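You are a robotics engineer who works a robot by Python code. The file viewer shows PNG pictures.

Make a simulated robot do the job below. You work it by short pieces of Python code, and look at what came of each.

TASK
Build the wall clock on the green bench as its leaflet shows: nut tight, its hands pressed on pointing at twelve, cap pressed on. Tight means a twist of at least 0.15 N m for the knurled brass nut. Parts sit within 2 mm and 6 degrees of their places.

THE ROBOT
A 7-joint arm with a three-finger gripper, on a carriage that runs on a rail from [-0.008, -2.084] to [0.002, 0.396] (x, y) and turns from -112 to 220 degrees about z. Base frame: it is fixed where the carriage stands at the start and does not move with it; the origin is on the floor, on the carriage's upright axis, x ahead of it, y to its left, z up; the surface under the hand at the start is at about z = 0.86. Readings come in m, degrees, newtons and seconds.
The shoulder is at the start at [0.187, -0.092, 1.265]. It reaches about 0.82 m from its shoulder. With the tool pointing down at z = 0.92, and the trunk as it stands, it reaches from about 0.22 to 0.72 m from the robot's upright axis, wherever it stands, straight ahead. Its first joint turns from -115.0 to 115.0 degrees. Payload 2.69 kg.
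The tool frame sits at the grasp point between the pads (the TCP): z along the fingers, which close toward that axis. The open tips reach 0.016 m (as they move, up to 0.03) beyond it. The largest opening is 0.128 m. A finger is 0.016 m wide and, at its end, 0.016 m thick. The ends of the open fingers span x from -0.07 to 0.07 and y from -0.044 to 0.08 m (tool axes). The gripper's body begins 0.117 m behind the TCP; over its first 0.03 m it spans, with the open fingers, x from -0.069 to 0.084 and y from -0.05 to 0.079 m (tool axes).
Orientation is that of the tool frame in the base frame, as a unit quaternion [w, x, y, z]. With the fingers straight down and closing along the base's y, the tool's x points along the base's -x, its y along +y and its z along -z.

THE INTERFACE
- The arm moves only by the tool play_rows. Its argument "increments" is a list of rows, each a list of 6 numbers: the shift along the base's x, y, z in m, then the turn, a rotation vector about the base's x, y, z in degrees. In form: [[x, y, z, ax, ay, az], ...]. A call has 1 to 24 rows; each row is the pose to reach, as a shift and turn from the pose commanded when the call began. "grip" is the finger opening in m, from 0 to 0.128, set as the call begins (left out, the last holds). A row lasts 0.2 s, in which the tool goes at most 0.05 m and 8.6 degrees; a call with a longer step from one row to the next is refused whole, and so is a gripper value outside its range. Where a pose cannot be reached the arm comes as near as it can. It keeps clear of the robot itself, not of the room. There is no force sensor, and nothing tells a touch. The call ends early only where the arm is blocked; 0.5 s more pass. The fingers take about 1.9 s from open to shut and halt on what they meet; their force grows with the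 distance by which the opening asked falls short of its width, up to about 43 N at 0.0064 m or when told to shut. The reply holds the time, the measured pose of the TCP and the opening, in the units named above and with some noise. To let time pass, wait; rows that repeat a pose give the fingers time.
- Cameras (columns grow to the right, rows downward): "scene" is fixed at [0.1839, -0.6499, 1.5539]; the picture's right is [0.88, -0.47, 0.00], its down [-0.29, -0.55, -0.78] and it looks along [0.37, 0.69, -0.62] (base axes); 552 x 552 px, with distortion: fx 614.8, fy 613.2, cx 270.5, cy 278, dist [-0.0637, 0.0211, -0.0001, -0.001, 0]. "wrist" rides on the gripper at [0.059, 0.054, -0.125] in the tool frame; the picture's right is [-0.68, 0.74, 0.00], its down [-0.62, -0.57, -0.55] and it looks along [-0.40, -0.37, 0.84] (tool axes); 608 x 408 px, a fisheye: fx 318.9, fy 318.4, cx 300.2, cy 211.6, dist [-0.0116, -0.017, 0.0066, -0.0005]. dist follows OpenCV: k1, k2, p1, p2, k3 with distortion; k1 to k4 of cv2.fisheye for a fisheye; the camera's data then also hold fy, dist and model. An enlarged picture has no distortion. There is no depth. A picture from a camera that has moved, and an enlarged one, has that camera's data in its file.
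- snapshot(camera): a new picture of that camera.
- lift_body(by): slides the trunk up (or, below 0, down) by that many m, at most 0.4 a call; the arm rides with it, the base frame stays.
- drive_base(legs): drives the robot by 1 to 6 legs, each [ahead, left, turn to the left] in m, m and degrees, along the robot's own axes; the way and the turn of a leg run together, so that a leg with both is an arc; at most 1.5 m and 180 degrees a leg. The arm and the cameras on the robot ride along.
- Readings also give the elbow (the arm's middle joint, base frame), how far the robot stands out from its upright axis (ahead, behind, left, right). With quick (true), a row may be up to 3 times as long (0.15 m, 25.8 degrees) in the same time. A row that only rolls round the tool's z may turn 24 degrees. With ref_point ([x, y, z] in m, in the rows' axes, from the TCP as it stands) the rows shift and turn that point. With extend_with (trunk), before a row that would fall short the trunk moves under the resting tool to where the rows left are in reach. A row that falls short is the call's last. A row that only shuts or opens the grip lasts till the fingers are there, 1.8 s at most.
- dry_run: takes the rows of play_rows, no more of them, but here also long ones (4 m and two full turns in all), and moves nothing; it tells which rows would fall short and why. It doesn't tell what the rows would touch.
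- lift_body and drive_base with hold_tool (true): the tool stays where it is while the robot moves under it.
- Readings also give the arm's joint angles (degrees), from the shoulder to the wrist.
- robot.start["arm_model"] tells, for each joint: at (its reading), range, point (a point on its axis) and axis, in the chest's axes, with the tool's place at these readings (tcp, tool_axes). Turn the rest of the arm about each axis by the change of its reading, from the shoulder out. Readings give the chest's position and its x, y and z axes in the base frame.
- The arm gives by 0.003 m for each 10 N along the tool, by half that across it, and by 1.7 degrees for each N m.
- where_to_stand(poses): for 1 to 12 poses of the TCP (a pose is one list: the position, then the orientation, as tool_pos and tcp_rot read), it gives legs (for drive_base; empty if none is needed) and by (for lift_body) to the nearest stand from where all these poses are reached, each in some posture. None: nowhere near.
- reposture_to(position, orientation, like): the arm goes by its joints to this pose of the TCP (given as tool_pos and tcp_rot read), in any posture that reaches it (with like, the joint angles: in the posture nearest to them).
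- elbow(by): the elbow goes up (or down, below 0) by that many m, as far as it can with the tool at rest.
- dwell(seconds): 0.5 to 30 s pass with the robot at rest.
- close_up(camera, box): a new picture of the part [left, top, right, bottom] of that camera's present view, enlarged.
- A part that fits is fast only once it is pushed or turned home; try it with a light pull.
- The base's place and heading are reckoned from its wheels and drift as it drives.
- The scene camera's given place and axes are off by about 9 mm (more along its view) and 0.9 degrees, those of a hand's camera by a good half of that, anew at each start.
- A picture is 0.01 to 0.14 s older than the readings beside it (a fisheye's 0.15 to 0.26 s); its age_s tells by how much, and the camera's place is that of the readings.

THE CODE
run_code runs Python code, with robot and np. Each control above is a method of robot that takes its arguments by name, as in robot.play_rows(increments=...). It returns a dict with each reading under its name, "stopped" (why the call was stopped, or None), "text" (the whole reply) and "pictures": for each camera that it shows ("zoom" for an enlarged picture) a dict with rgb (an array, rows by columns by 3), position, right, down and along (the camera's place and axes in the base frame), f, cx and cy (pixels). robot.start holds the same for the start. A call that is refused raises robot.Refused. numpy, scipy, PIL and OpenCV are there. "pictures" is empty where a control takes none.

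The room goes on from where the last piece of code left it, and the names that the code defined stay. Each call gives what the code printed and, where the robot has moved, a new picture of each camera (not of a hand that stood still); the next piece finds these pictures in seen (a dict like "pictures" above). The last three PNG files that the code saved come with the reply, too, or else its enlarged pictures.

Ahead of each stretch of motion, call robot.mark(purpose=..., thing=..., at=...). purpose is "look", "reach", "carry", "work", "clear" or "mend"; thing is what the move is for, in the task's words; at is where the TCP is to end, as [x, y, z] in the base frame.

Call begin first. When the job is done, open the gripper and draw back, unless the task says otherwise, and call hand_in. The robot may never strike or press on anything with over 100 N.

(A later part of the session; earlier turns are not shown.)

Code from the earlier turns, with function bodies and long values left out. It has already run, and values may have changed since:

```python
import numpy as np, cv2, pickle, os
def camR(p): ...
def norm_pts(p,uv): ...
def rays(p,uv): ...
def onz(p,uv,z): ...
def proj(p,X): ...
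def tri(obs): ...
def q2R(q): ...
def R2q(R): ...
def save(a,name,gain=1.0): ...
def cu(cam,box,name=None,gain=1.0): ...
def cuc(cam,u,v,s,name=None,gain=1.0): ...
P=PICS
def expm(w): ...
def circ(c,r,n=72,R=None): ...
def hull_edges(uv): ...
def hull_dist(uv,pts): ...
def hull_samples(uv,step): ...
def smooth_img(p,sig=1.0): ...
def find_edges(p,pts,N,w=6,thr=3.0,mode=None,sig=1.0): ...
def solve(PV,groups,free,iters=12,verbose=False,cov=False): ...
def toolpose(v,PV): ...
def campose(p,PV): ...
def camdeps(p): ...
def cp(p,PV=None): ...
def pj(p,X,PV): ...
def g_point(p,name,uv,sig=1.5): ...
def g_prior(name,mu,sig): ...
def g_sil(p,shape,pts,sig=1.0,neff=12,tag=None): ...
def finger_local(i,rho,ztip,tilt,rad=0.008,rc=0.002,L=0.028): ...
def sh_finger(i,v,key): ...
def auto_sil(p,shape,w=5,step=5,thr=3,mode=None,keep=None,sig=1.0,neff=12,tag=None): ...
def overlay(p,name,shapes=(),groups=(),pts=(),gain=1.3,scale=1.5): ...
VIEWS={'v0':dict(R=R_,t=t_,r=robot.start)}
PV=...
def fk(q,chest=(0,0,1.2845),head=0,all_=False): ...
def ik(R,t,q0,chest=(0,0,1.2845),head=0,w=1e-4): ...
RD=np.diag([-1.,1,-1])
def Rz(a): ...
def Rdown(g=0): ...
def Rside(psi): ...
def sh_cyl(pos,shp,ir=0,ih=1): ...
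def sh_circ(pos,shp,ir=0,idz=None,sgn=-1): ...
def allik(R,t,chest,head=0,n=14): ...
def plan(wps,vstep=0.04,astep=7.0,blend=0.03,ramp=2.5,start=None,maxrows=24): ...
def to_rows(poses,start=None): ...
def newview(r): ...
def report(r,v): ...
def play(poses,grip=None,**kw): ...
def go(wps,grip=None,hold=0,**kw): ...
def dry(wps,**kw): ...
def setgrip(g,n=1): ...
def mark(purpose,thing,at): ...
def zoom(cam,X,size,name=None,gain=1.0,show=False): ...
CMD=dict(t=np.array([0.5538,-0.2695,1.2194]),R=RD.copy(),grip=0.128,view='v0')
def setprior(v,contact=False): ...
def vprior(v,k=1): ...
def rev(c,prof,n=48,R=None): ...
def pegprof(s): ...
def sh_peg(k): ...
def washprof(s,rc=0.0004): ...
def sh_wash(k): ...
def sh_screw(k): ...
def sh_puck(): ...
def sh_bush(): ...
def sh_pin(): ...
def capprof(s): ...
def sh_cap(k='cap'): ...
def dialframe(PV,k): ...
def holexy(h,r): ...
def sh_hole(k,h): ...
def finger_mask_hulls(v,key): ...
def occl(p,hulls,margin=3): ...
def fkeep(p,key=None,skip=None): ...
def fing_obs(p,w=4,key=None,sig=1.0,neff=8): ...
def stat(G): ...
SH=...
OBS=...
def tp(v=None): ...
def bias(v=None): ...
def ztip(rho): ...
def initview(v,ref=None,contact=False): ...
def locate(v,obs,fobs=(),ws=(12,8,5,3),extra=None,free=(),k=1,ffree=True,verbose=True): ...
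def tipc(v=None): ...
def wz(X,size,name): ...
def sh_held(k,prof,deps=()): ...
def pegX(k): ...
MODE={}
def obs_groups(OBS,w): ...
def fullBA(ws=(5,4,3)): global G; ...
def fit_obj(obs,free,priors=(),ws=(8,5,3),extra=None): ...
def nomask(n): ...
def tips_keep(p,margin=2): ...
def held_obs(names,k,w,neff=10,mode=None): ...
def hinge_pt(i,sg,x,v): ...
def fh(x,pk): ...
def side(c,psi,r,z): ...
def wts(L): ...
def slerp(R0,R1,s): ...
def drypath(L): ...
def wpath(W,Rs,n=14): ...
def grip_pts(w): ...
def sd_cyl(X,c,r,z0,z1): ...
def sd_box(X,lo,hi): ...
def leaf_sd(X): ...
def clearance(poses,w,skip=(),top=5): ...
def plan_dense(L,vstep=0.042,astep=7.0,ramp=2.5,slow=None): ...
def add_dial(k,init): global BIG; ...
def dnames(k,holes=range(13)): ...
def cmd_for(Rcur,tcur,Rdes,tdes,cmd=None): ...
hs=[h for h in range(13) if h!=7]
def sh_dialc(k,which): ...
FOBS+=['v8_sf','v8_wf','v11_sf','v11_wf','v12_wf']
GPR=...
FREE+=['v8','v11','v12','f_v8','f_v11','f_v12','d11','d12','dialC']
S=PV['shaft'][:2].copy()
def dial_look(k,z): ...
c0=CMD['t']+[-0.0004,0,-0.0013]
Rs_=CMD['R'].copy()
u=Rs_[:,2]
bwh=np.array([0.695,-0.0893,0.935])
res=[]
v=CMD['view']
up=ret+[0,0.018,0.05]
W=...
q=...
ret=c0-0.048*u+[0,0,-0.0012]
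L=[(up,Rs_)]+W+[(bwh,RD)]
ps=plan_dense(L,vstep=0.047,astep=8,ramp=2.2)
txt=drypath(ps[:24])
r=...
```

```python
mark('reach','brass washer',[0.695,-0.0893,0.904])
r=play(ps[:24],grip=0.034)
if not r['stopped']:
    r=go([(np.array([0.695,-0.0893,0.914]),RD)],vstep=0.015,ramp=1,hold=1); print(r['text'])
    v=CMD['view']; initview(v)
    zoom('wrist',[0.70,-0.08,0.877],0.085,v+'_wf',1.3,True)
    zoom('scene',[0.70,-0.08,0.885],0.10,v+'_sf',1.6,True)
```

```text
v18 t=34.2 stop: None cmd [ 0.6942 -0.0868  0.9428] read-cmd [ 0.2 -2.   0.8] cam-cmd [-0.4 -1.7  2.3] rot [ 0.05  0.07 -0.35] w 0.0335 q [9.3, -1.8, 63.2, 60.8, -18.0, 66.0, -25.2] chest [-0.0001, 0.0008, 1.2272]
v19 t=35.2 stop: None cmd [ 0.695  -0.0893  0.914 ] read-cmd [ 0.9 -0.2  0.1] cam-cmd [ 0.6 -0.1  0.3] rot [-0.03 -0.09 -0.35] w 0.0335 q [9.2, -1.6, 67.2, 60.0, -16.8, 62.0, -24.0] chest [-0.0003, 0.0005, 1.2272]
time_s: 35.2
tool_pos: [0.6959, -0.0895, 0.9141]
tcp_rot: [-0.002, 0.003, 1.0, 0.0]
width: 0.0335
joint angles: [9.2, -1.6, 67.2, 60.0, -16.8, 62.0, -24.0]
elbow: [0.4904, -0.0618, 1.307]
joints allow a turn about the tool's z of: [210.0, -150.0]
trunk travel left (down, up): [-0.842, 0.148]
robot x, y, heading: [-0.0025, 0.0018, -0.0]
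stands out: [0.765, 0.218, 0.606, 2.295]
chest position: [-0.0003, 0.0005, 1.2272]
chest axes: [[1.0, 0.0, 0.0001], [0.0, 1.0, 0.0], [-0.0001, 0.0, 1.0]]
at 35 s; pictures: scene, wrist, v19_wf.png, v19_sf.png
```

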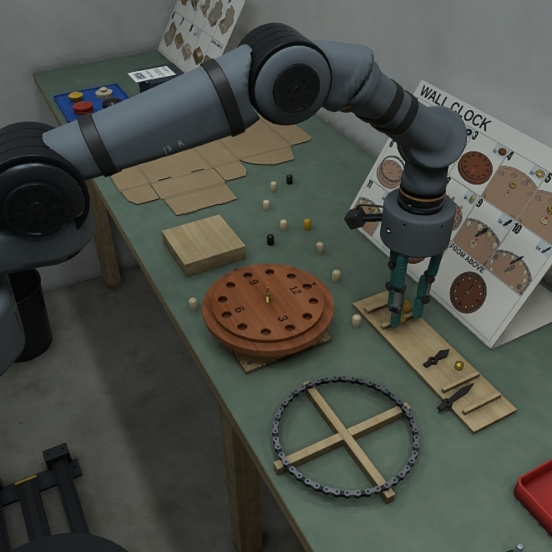

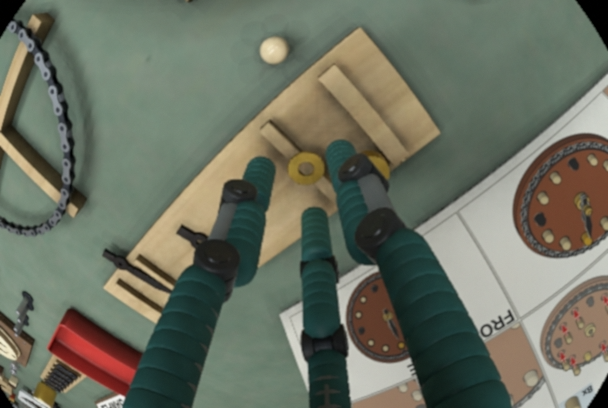

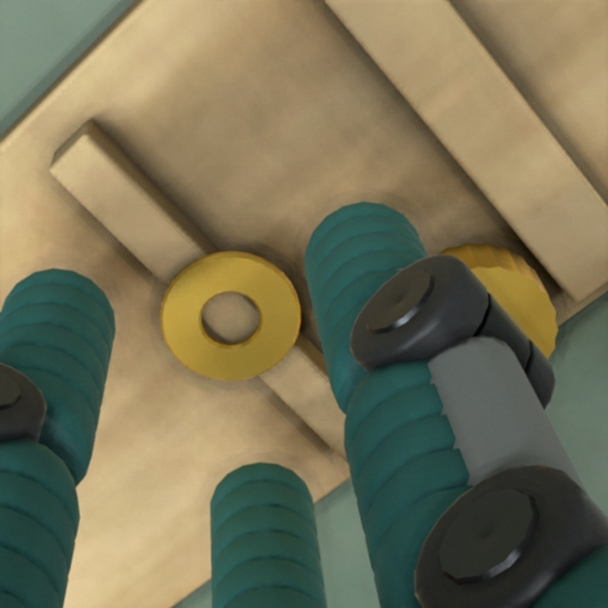

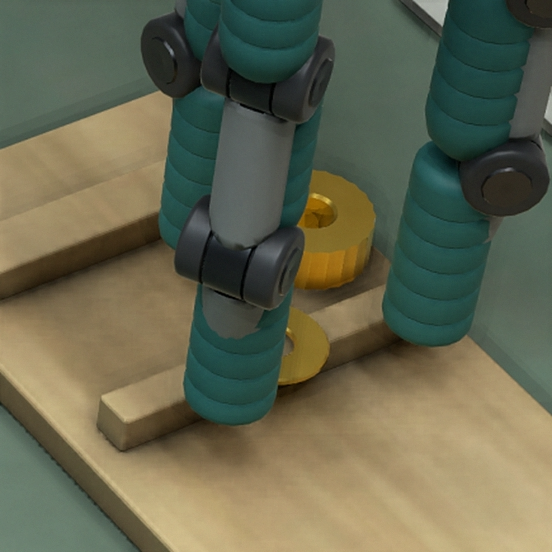

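```python
wz(pegX('c6'),0.06,'c6'); wz([0.67,-0.22,0.872],0.13,'hands'); wz([0.56,-0.24,0.88],0.16,'ring')
G=locate(v,{v+'_wf':['bw','nut'],v+'_c6':['c6']},[v+'_wf',v+'_sf'],ws=(14,10,6,4,3))
print('rail2',onz(cp(P[v+'_wf']),[(51,171),(85,133),(205,251),(166,282),(262,378),(298,345),(345,458)],0.8752))
print('rail1',onz(cp(P[v+'_wf']),[(335,8),(578,301),(447,0),(606,200)],0.8752))
overlay(P[v+'_wf'],'o1',[SH['bw'],SH['nut']],G); save(P[v+'_ring'],'o2'); save(P[v+'_hands'],'o3')
```

```text
v19 bias [ 0.86  0.74 -0.98] [ 0.01  0.06 -0.25] sd [0.07 0.07 0.14] f [0.0248 0.0298 0.0242] tip [ 0.6958 -0.0886  0.8832]
  mad {('v19_wf', 'bw'): (14, 1.82), ('v19_c6', 'c6'): (26, 1.55), ('v19', 0): (14, 0.33), ('v19', 1): (52, 0.47), ('v19', 2): (44, 0.19)}
rail2 [[ 0.6605 -0.0892  0.8752]
 [ 0.66   -0.0819  0.8752]
 [ 0.6838 -0.0817  0.8752]
 [ 0.6834 -0.0892  0.8752]
 [ 0.7051 -0.0895  0.8752]
 [ 0.7045 -0.0817  0.8752]
 [ 0.7252 -0.0894  0.8752]]
rail1 [[ 0.6708 -0.0465  0.8752]
 [ 0.7274 -0.0466  0.8752]
 [ 0.6799 -0.0353  0.8752]
 [ 0.7168 -0.035   0.8752]]
at 35 s; pictures: o1.png, o2.png, o3.png
```

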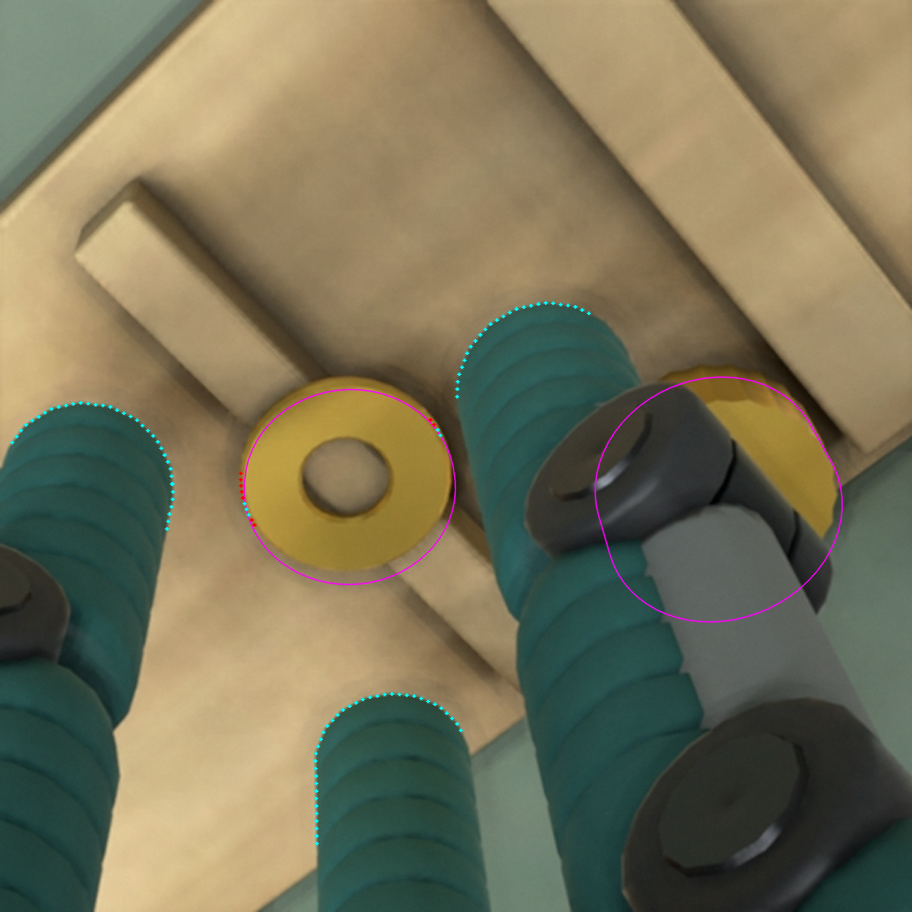

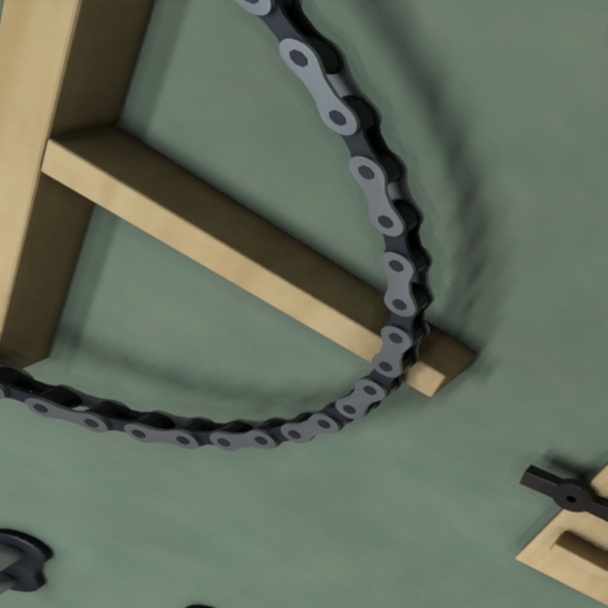

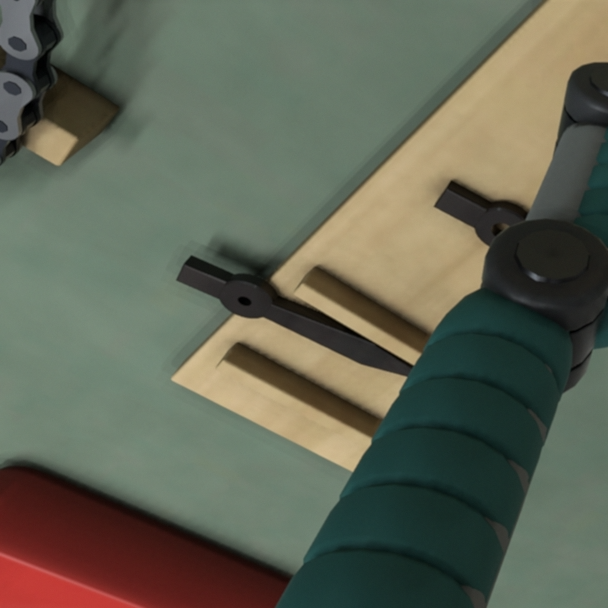

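```python
def locate(v,obs,fobs=(),ws=(20,14,9,6,4,3),extra=None,free=(),k=1,ffree=True,verbose=True,priors=()):
    f0=PV['f_'+v].copy()
    for w in ws:
        G=obs_groups(obs,w)
        for n in fobs: G+=fing_obs(P[n],w=min(w,10) if P[n]['cam']=='scene' else min(w,5))
        if extra: G+=[g for g in extra(w) if g]
        for g in G: g['c']=max(1.5,w/2.0)
        c,sd=solve(PV,G+[vprior(v,k),g_prior('f_'+v,f0,[0.0005,0.0003,0.01])]+list(priors),[v]+(['f_'+v] if ffree else [])+list(free),4,cov=True)
    VIEWS[v]['G']=G
    R,t=tp(v)
    if verbose:
        print(v,'bias',(bias(v)[0]*1000).round(2),bias(v)[1].round(2),'sd',(sd[v][3:]*1000).round(2),'f',PV['f_'+v],'tip',t+R[:,2]*PV['f_'+v][1]); 
        print('  mad',' '.join('%s:%d/%.1f'%(g['tag'][-1],len(g['pts']),np.median(abs(g['f'](PV)))) for g in G if 'pts' in g))
    return G
initview(v)
G=locate(v,{v+'_wf':['bw','nut'],v+'_c6':['c6']},[v+'_wf',v+'_sf'])
print('rail2',onz(cp(P[v+'_wf']),[(51,171),(85,133),(205,251),(166,282),(262,378),(298,345),(345,458)],0.8752))
print('rail1',onz(cp(P[v+'_wf']),[(335,8),(578,301),(447,0),(606,200)],0.8752))
overlay(P[v+'_wf'],'o1',[SH['bw'],SH['nut']],G);overlay(P[v+'_sf'],'o2',[SH['bw'],SH['nut']],G)
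```

```text
v19 bias [1.21 1.04 1.53] [-0.12 -0.05 -0.25] sd [0.08 0.08 0.15] f [0.0248 0.0298 0.0256] tip [ 0.6962 -0.0883  0.8857]
  mad bw:91/0.4 c6:110/2.7 0:26/0.2 1:38/0.2 2:37/0.2 0:4/0.8 1:31/0.5 2:22/0.9
rail2 [[ 0.6613 -0.0898  0.8752]
 [ 0.6608 -0.0824  0.8752]
 [ 0.685  -0.0822  0.8752]
 [ 0.6846 -0.0898  0.8752]
 [ 0.7066 -0.0901  0.8752]
 [ 0.7061 -0.0822  0.8752]
 [ 0.727  -0.0901  0.8752]]
rail1 [[ 0.6718 -0.0465  0.8752]
 [ 0.7292 -0.0466  0.8752]
 [ 0.681  -0.0351  0.8752]
 [ 0.7185 -0.0348  0.8752]]
at 35 s; pictures: o1.png, o2.png
```

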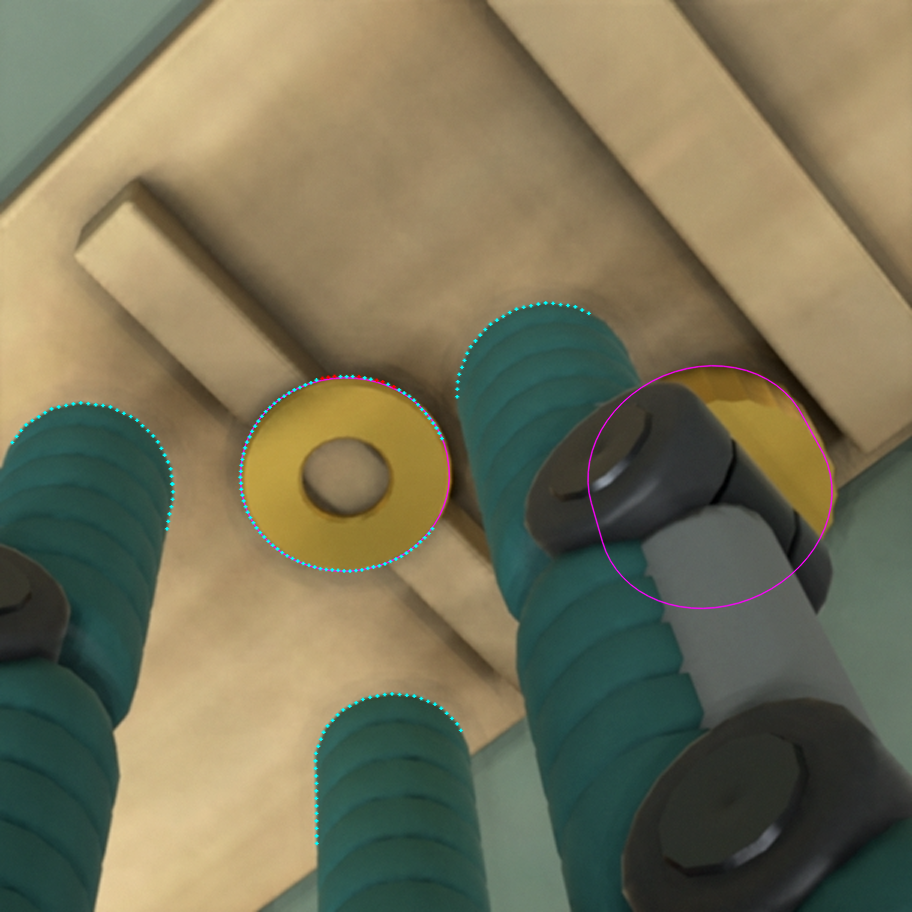

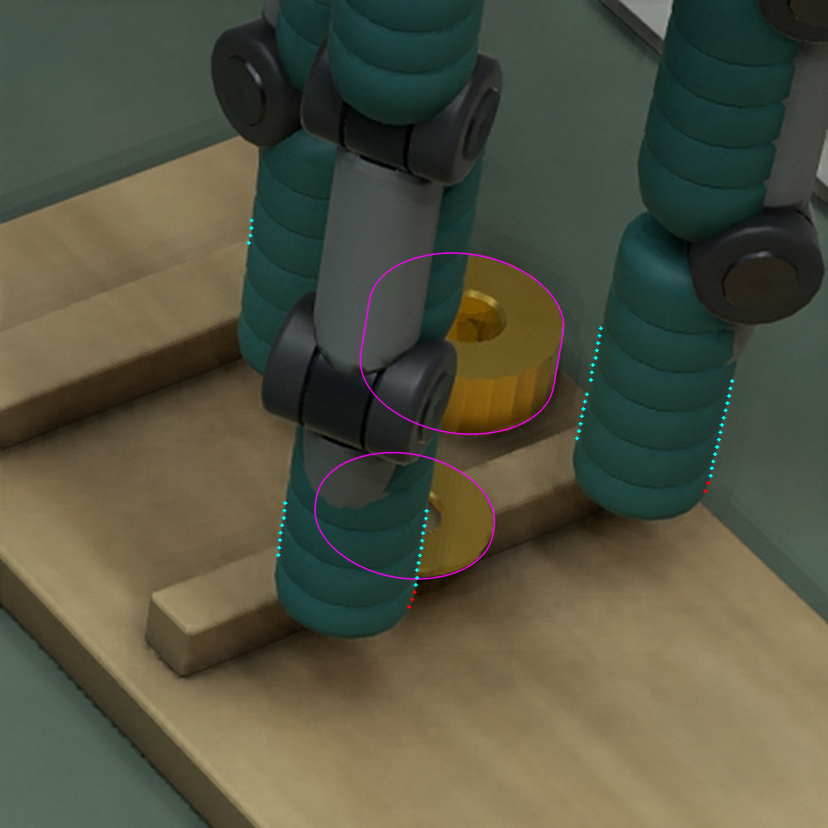

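```python
def settle():
    r=robot.dwell(seconds=0.5); v=newview(r); report(r,v); return v
v=settle(); initview(v)
zoom('wrist',[0.70,-0.08,0.877],0.085,v+'_wf'); zoom('scene',[0.70,-0.08,0.885],0.10,v+'_sf')
wz(pegX('c6'),0.06,'c6'); wz([0.67,-0.22,0.872],0.13,'hands'); wz([0.56,-0.24,0.88],0.16,'ring')
G=locate(v,{v+'_wf':['bw','nut'],v+'_c6':['c6']},[v+'_wf',v+'_sf'])
overlay(P[v+'_wf'],'o1',[SH['bw'],SH['nut']],G);overlay(P[v+'_sf'],'o2',[SH['bw'],SH['nut']],G)
```

```text
v20 t=35.7 stop: None cmd [ 0.695  -0.0893  0.914 ] read-cmd [ 1.  -0.2  0.2] cam-cmd [ 0.8 -0.1  0.5] rot [-0.04 -0.13 -0.35] w 0.0335 q [9.2, -1.6, 67.1, 60.1, -16.8, 61.9, -23.9] chest [-0.0002, 0.0005, 1.2272]
v20 bias [ 0.64  0.66 -0.8 ] [-0.    0.02 -0.22] sd [0.07 0.07 0.11] f [0.0248 0.0299 0.0215] tip [ 0.6956 -0.0886  0.8833]
  mad bw:88/0.9 nut:12/1.6 c6:110/0.7 0:26/0.3 1:39/0.1 2:36/0.1 0:14/0.2 1:52/0.4 2:44/0.2
at 36 s; pictures: scene, wrist, o1.png, o2.png
```

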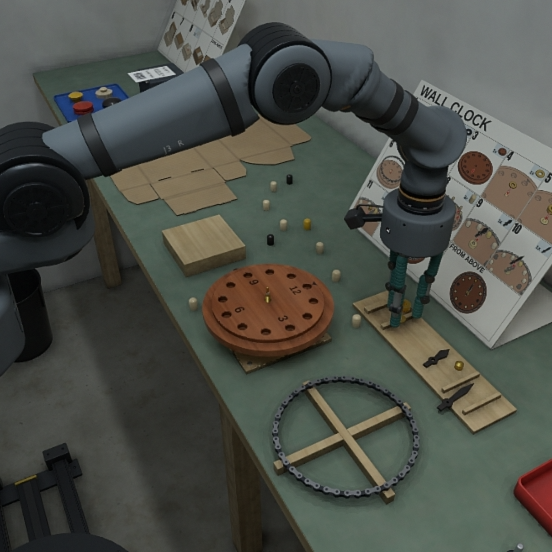

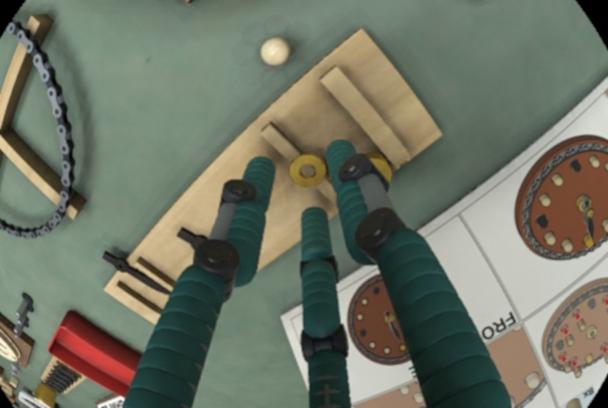

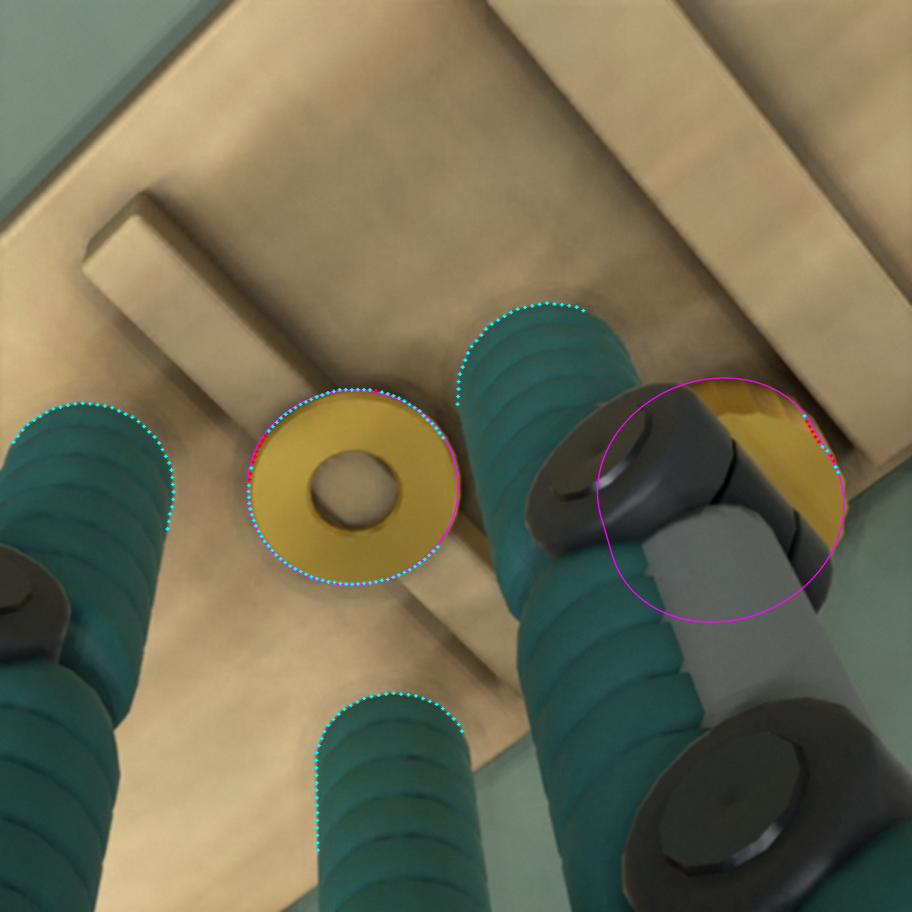

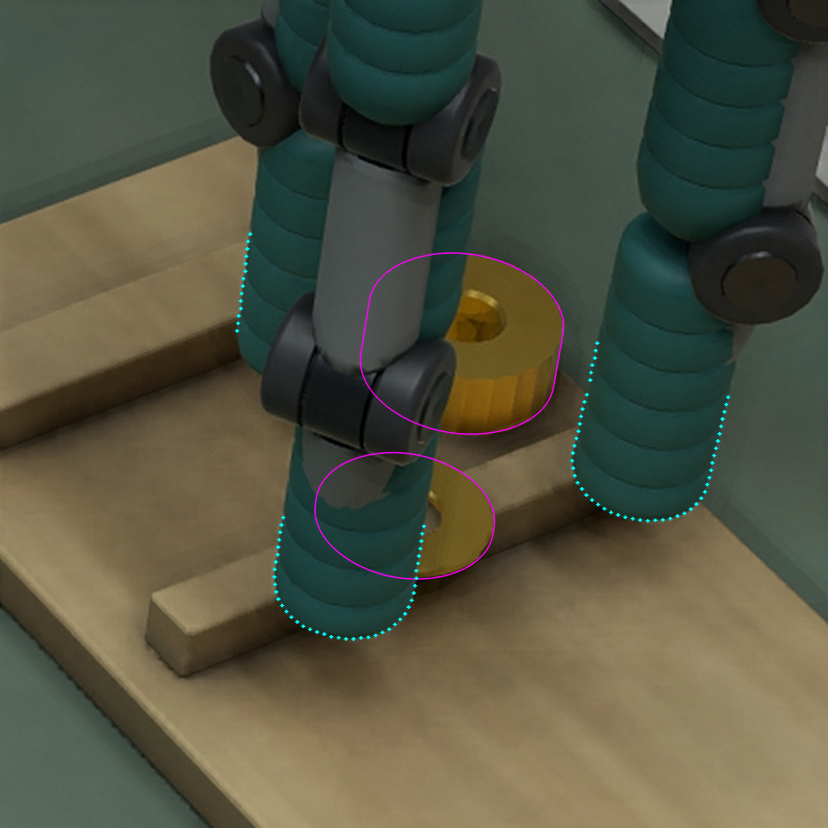

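```python
OBS.update({'v20_wf':['bw'],'v20_c6':['c6']}); FOBS+=['v20_wf','v20_sf']; FREE+=['v20','f_v20']; GPR.append(g_prior('f_v20',[0.0248,0.0299,0.02],[0.0005,0.0005,0.02]))
d=np.array([0.6951,-0.0888,0.8739])-tipc(); print(d)
r=go([(CMD['t']+d,None)],vstep=0.006,ramp=1)
r=setgrip(0.017,2)
v=CMD['view']; initview(v,'v20')
zoom('wrist',[0.695,-0.088,0.877],0.06,v+'_wf',1.3,True); zoom('scene',[0.695,-0.088,0.885],0.08,v+'_sf',1.6,True)
```

```text
[-0.0005 -0.0002 -0.0094]
v21 t=36.6 stop: None cmd [ 0.6945 -0.0895  0.9046] read-cmd [ 0.5 -0.7  0.7] cam-cmd [ 0.2 -0.2 -0.6] rot [ 0.02 -0.14 -0.34] w 0.0335 q [9.1, -1.5, 68.4, 59.7, -16.4, 60.8, -23.6] chest [-0.0002, 0.0005, 1.2272]
v22 t=37.8 stop: None cmd [ 0.6945 -0.0895  0.9046] read-cmd [-0.9 -1.6 -0. ] cam-cmd [ 0.3 -0.8  0.7] rot [-0.19 -0.13  0.14] w 0.0207 q [9.2, -1.6, 68.1, 60.3, -16.4, 60.4, -23.8] chest [-0.0002, 0.0004, 1.2272]
at 38 s; pictures: scene, wrist, v22_wf.png, v22_sf.png
```

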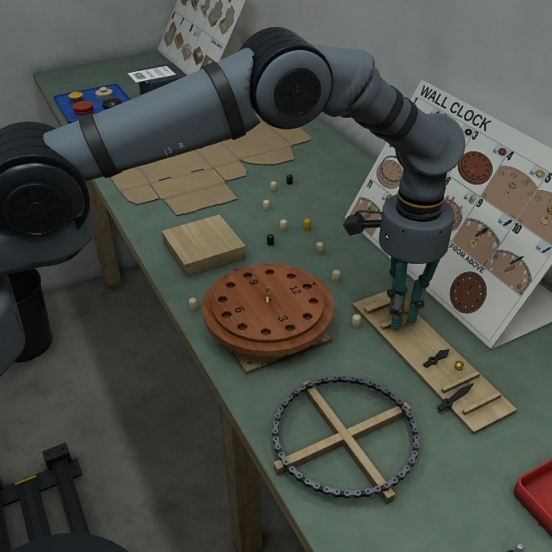

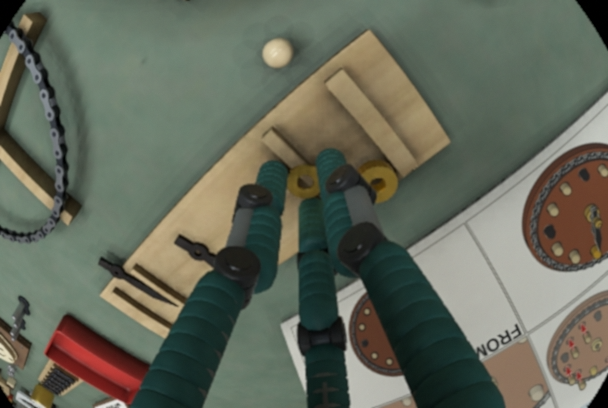

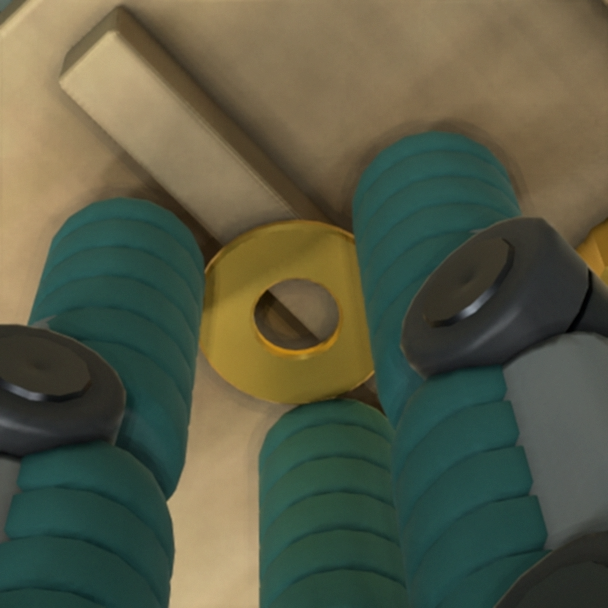

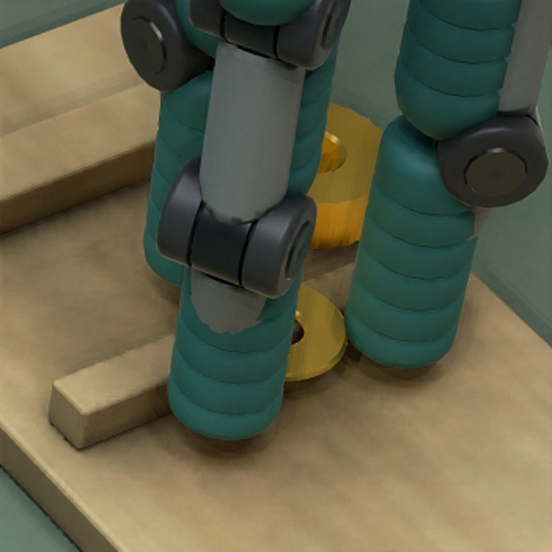

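```python
wz([0.722,-0.058,0.875],0.06,'nut'); wz(pegX('c6'),0.06,'c6'); wz([0.67,-0.22,0.872],0.13,'hands')
G=locate(v,{v+'_nut':['nut'],v+'_c6':['c6']},[v+'_wf',v+'_sf'],k=2)
save(P[v+'_nut'],'o3',1.3)
mark('carry','brass washer',[S[0],S[1],0.95])
t0=CMD['t'].copy(); hov=np.array([S[0],S[1],0.978])-[0.0003,0,-0.0003]
wp=[(t0+[0,0,0.075],None,0.03),(hov+[0.01,-0.004,0.02],Rdown(-30)),(hov,Rdown(-30),0.015)]
r=go(wp,hold=2,blend=[0.055,0.015])
v=CMD['view']; initview(v,'v5')
zoom('wrist',[S[0],S[1],0.94],0.06,v+'_wf',1.3,True)
zoom('scene',[S[0],S[1],0.945],0.09,v+'_sf',1.6,True)
```

```text
v22 bias [ 0.21 -0.06 -1.01] [-0.36  0.12  0.07] sd [0.08 0.08 0.09] f [0.0179 0.0289 0.0205] tip [ 0.6946 -0.0897  0.8746]
  mad nut:78/0.8 c6:111/0.4 0:38/0.2 1:36/0.2 2:50/0.3 1:64/0.3 2:55/0.3
v23 t=40.5 stop: None cmd [0.5047 0.0094 0.9783] read-cmd [ 0.4  1.1 -0.1] cam-cmd [-0.9  1.7  0.3] rot [-0.13 -0.17  0.04] w 0.0207 q [-3.1, 2.8, 28.8, 129.7, -6.2, 24.9, 23.9] chest [-0.0001, 0.0006, 1.2272]
at 41 s; pictures: scene, wrist, o3.png, v23_wf.png, v23_sf.png
```

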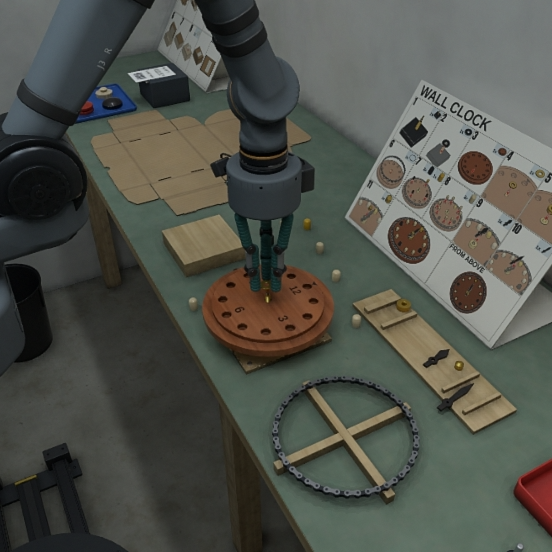

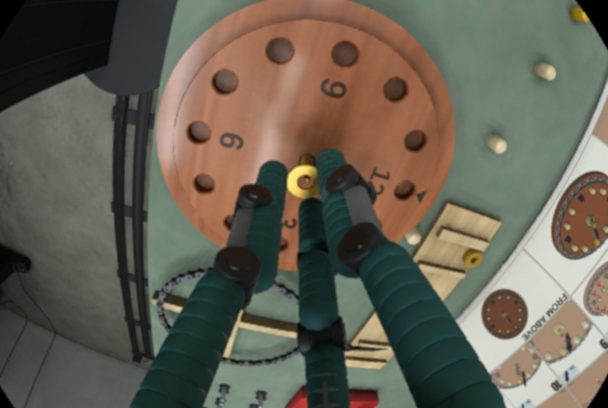

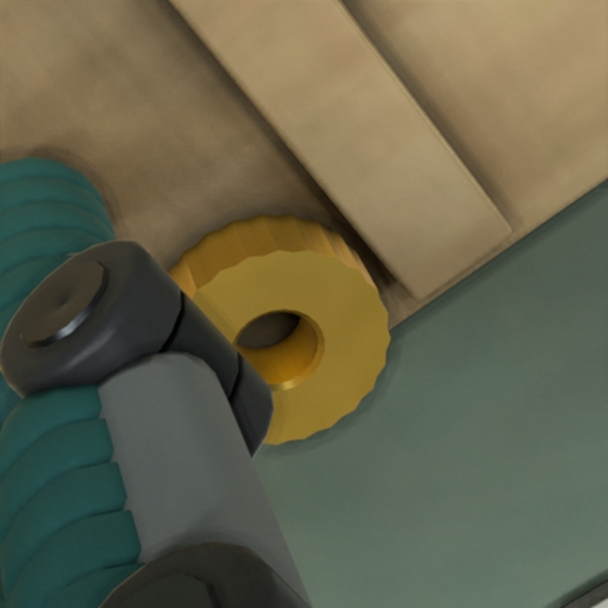

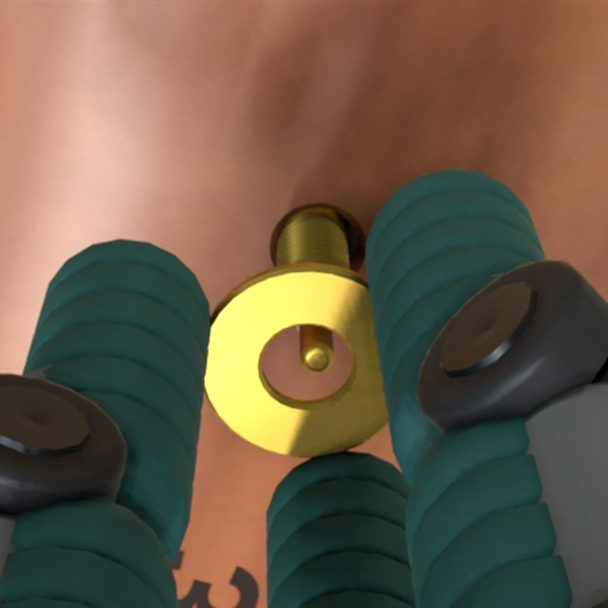

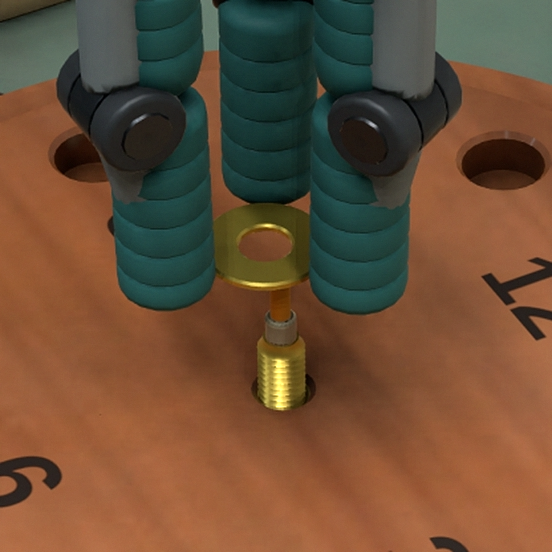

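```python
add_dial('dJ',PV['d16'].copy())
zoom('scene',[S[0],S[1],0.91],0.24,v+'_sd'); wz([S[0],S[1]+0.01,0.919],0.2,'d')
for k in ('c5','c4'): wz(pegX(k),0.06,k)
wz([0.72,-0.06,0.875],0.07,'nut')
def hX(h,k='dJ'):
    R,t=dialframe(PV,k); return R@holexy(h,PV['dialS'][0])+t
for h in (6,8,10,12): wz(hX(h),0.05,'h%d'%h)
for h in range(13): MODE['dJh%d'%h]=(0.8,0.5,0.3)
O={v+'_sd':dnames('dJ',[1,2,3,4,5,6,7,12]),v+'_d':dnames('dJ',[5,6,7,8,9,10,11,12])[:-3]+['dJout'],v+'_c5':['c5'],v+'_c4':['c4'],v+'_nut':['nut'],v+'_sf':['bush']}
G=locate(v,O,[v+'_wf',v+'_sf'],free=['dJ'],ws=(12,8,5,4,3)); print(PV['dJ'])
PV['bwH']=np.r_[tipc()+[0,0,0.003],0,0]; SH['bwH']=sh_held('bwH',lambda PV:washprof(PV['bwS']),['bwS']); MODE['bwH']=(-0.2,0.8,-0.5)
MODE['bwH']=(0.5,-0.9,0.5)
G2=fit_obj({},['bwH'],extra=lambda w:held_obs([v+'_wf',v+'_sf'],'bwH',w))
print('tip',tipc(),'off',(PV['bwH'][:3]-PV['shaft'])*1000)
overlay(P[v+'_wf'],'o1',[SH['bwH'],SH['bush'],SH['pin']],G2,gain=1); overlay(P[v+'_sf'],'o2',[SH['bwH'],SH['bush'],SH['pin']],G2,gain=1.6); overlay(P[v+'_d'],'o3',[SH[k] for k in dnames('dJ')],G)
```

```text
v23 bias [-0.88  1.46 -0.02] [-0.02  0.03  0.07] sd [0.06 0.13 0.12] f [0.0179 0.029  0.0222] tip [0.5038 0.0109 0.9493]
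  mad dJh1:22/0.1 dJh2:23/0.2 dJh3:24/0.3 dJh4:24/0.3 dJh5:24/0.2 dJh6:23/0.3 dJh7:22/0.2 dJh12:21/0.2 dJin:100/0.2 dJout:144/0.2 dJall:141/0.2 dJh5:23/0.6 dJh6:27/1.7 dJh7:29/1.1 dJh8:24/1.1 dJh9:31/0.7 dJh10:30/1.0 dJh11:26/0.8 dJh12:23/0.8 dJout:143/0.4 c5:122/0.2 c4:105/0.4 nut:118/0.7 bush:7/1.7 0:41/0.3 1:39/0.2 2:52/0.3 0:13/0.2 1:53/0.2 2:54/0.1
[0.5059 0.0097 0.9192 0.0029 0.0007 0.0017]
{('v23_wf', 'bwH'): (60, 0.44), ('v23_sf', 'bwH'): (34, 0.6)}
bwH [0.504  0.0109 0.9516 0.0014 0.047 ] [0.05 0.04 0.06 7.02 8.57]
tip [0.5038 0.0109 0.9493] off [-0.9734  1.4876  5.5063]
at 41 s; pictures: o1.png, o2.png, o3.png
```

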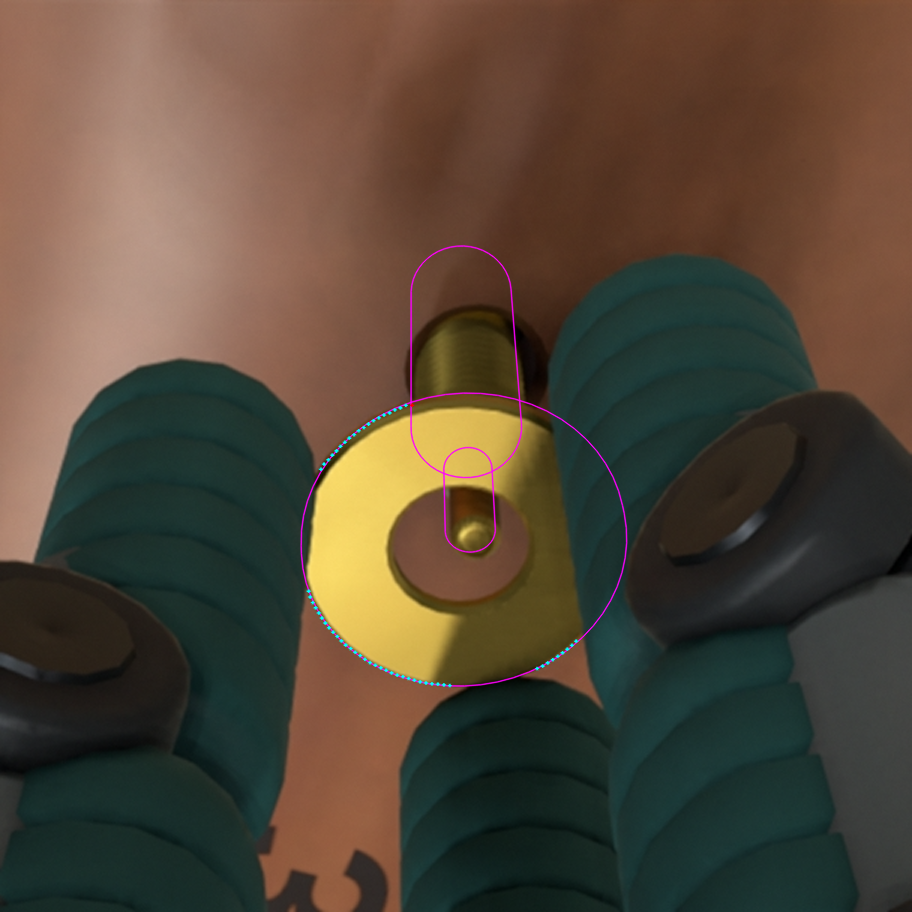

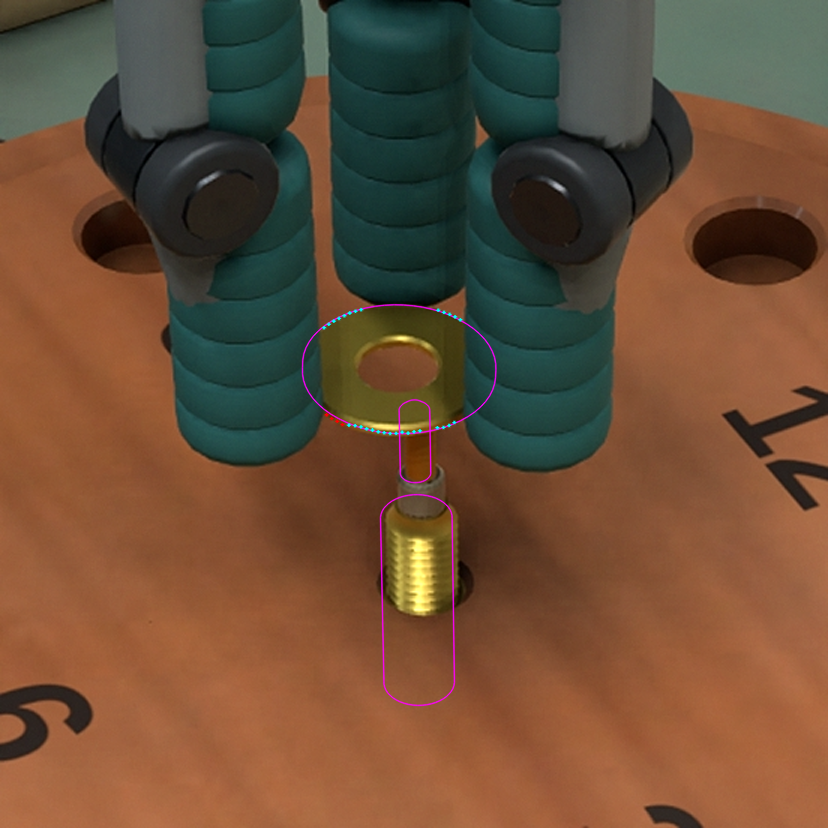

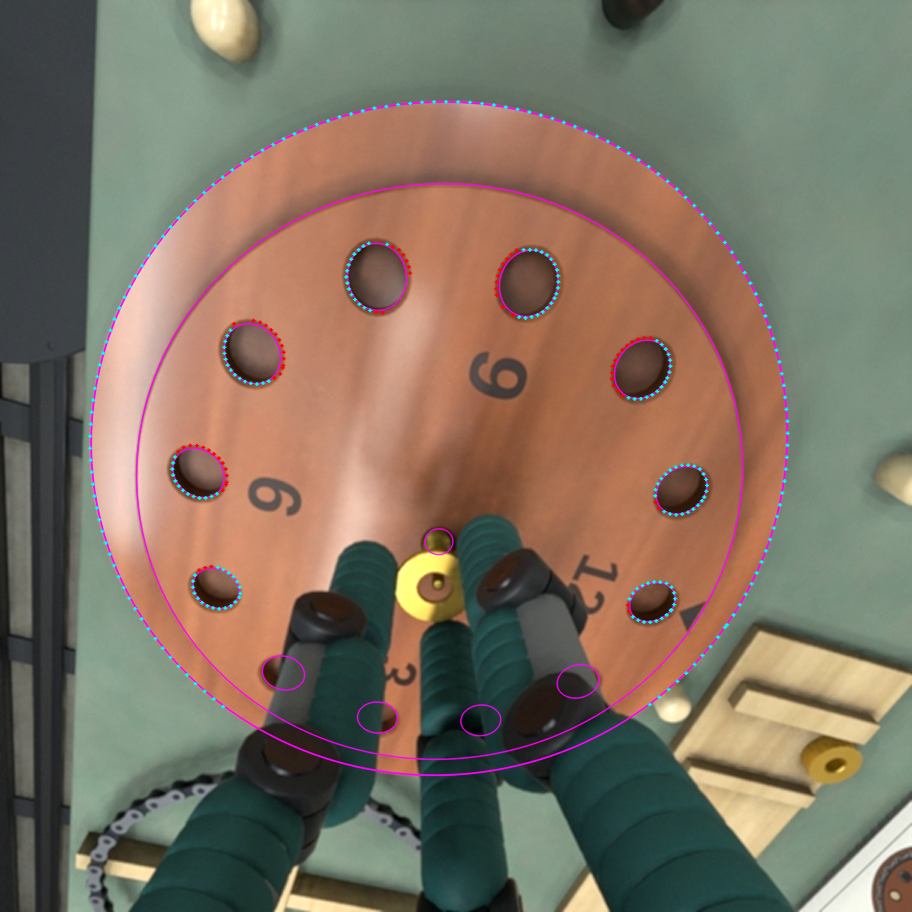

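```python
PV['sh']=PV['shaft'].copy()+[0.0005,0,0]
def sh_shaftpart(prof):
    return (lambda PV:rev([PV['sh'][0],PV['sh'][1],PV['sh'][2]-0.9461],prof)),['sh']
SH['bush2']=sh_shaftpart([(0.00395,0.9195),(0.00395,0.9298)]); SH['pin2']=sh_shaftpart([(0.0017,0.9365),(0.0017,0.9455),(0.0011,0.9461)]); SH['slv2']=sh_shaftpart([(0.0026,0.9315),(0.0026,0.9355)])
def side_keep(p,zlo,zhi):
    a=pj(p,np.array([PV['sh'][0],PV['sh'][1],zlo]),PV); b=pj(p,np.array([PV['sh'][0],PV['sh'][1],zhi]),PV); d=(b-a)/np.linalg.norm(b-a)
    return lambda pts,N:(abs(N@d)<0.3)&((pts-a)@d>0)&((pts-b)@d<0)
def shaft_obs(w):
    ps_,pw=P[v+'_sf'],P[v+'_wf']
    hole=pj(pw,circ(PV['bwH'][:3],0.0038),PV)
    return [auto_sil(ps_,SH['bush2'],w=w,step=3,mode=(0.4,-0.9,0.3),keep=side_keep(ps_,0.922,0.9295),sig=0.8,tag=('s','bush')),
            auto_sil(ps_,SH['slv2'],w=w,step=3,keep=side_keep(ps_,0.932,0.935),sig=0.8,tag=('s','slv')),
            auto_sil(pw,SH['pin2'],w=w,step=2,mode=(0.2,-0.3,0.9),keep=lambda pts,N:hull_dist(hole,pts)<-3,sig=0.8,tag=('w','pin'))]
G3=fit_obj({},['sh'],priors=[g_prior('sh',PV['shaft'],[0.002,0.002,0.0001])],extra=shaft_obs,ws=(6,4,3))
off=PV['bwH'][:3]-PV['sh']; print(off*1000)
overlay(P[v+'_wf'],'o1',[SH['bush2'],SH['pin2']],G3,gain=1); overlay(P[v+'_sf'],'o2',[SH['slv2'],SH['bush2'],SH['pin2']],G3,gain=1.6)
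```

```text
{('s', 'bush'): (22, 0.12), ('s', 'slv'): (9, 0.19), ('w', 'pin'): (43, 0.29)}
sh [0.5054 0.0091 0.946 ] [0.02 0.04 0.08]
[-1.4573  1.8072  5.5946]
at 41 s; pictures: o1.png, o2.png
```

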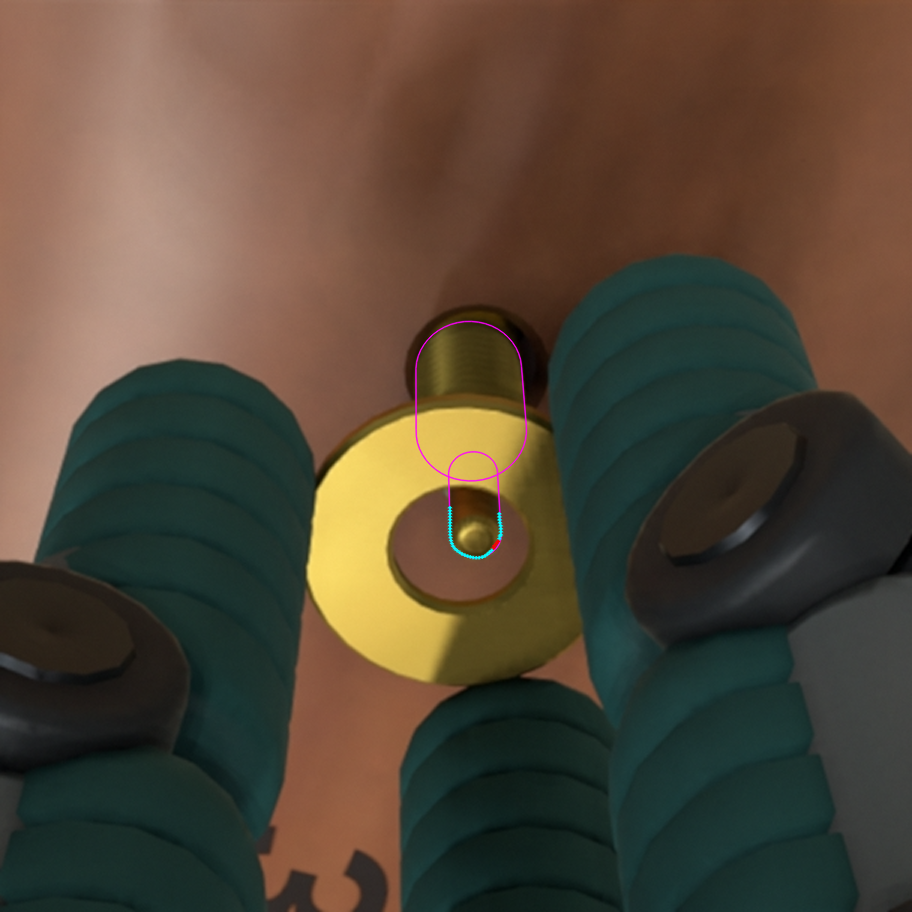

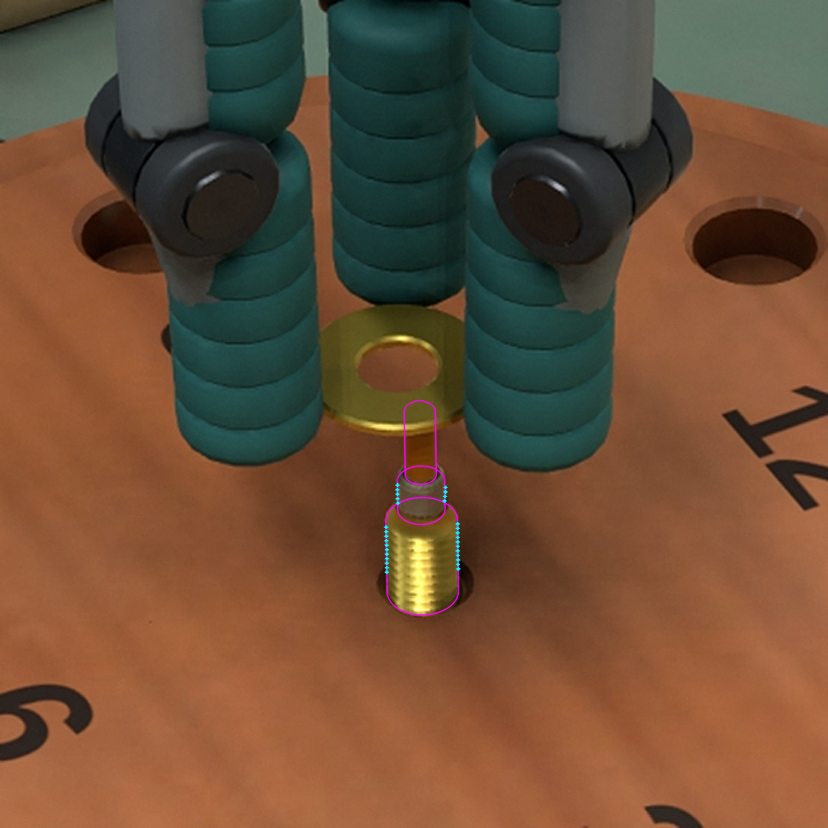

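```python
c0=CMD['t'].copy(); dxy=np.array([0.0016,-0.0018,0])
r=go([(c0+dxy+[0,0,-0.005],None,0.005),(c0+dxy+[0,0,-0.0288],None,0.006)],hold=1,blend=0.001,ramp=1.5)
v=CMD['view']; initview(v,'v23')
zoom('wrist',[S[0],S[1],0.928],0.06,v+'_wf',1.2,True)
zoom('scene',[S[0],S[1],0.93],0.08,v+'_sf',1.6,True)
print('rail ends',onz(cp(P['v22_nut']),[(415,299),(512,231)],0.8752),'tray edge',onz(cp(P['v22_nut']),[(395,328),(600,184)],0.8672),PV['nut'])
```

```text
v24 t=42.3 stop: None cmd [0.5063 0.0076 0.9495] read-cmd [-0.1  1.5 -0.5] cam-cmd [ 0.3  2.1 -0.9] rot [-0.01 -0.21 -0.15] w 0.0207 q [-3.2, 3.3, 34.7, 129.5, -4.5, 18.3, 25.1] chest [-0.0003, 0.0005, 1.2272]
rail ends [[ 0.7287 -0.0472  0.8752]
 [ 0.7287 -0.0357  0.8752]] tray edge [[ 0.7353 -0.0514  0.8672]
 [ 0.7352 -0.026   0.8672]] [ 0.7233 -0.0613  0.8766]
at 42 s; pictures: scene, wrist, v24_wf.png, v24_sf.png
```

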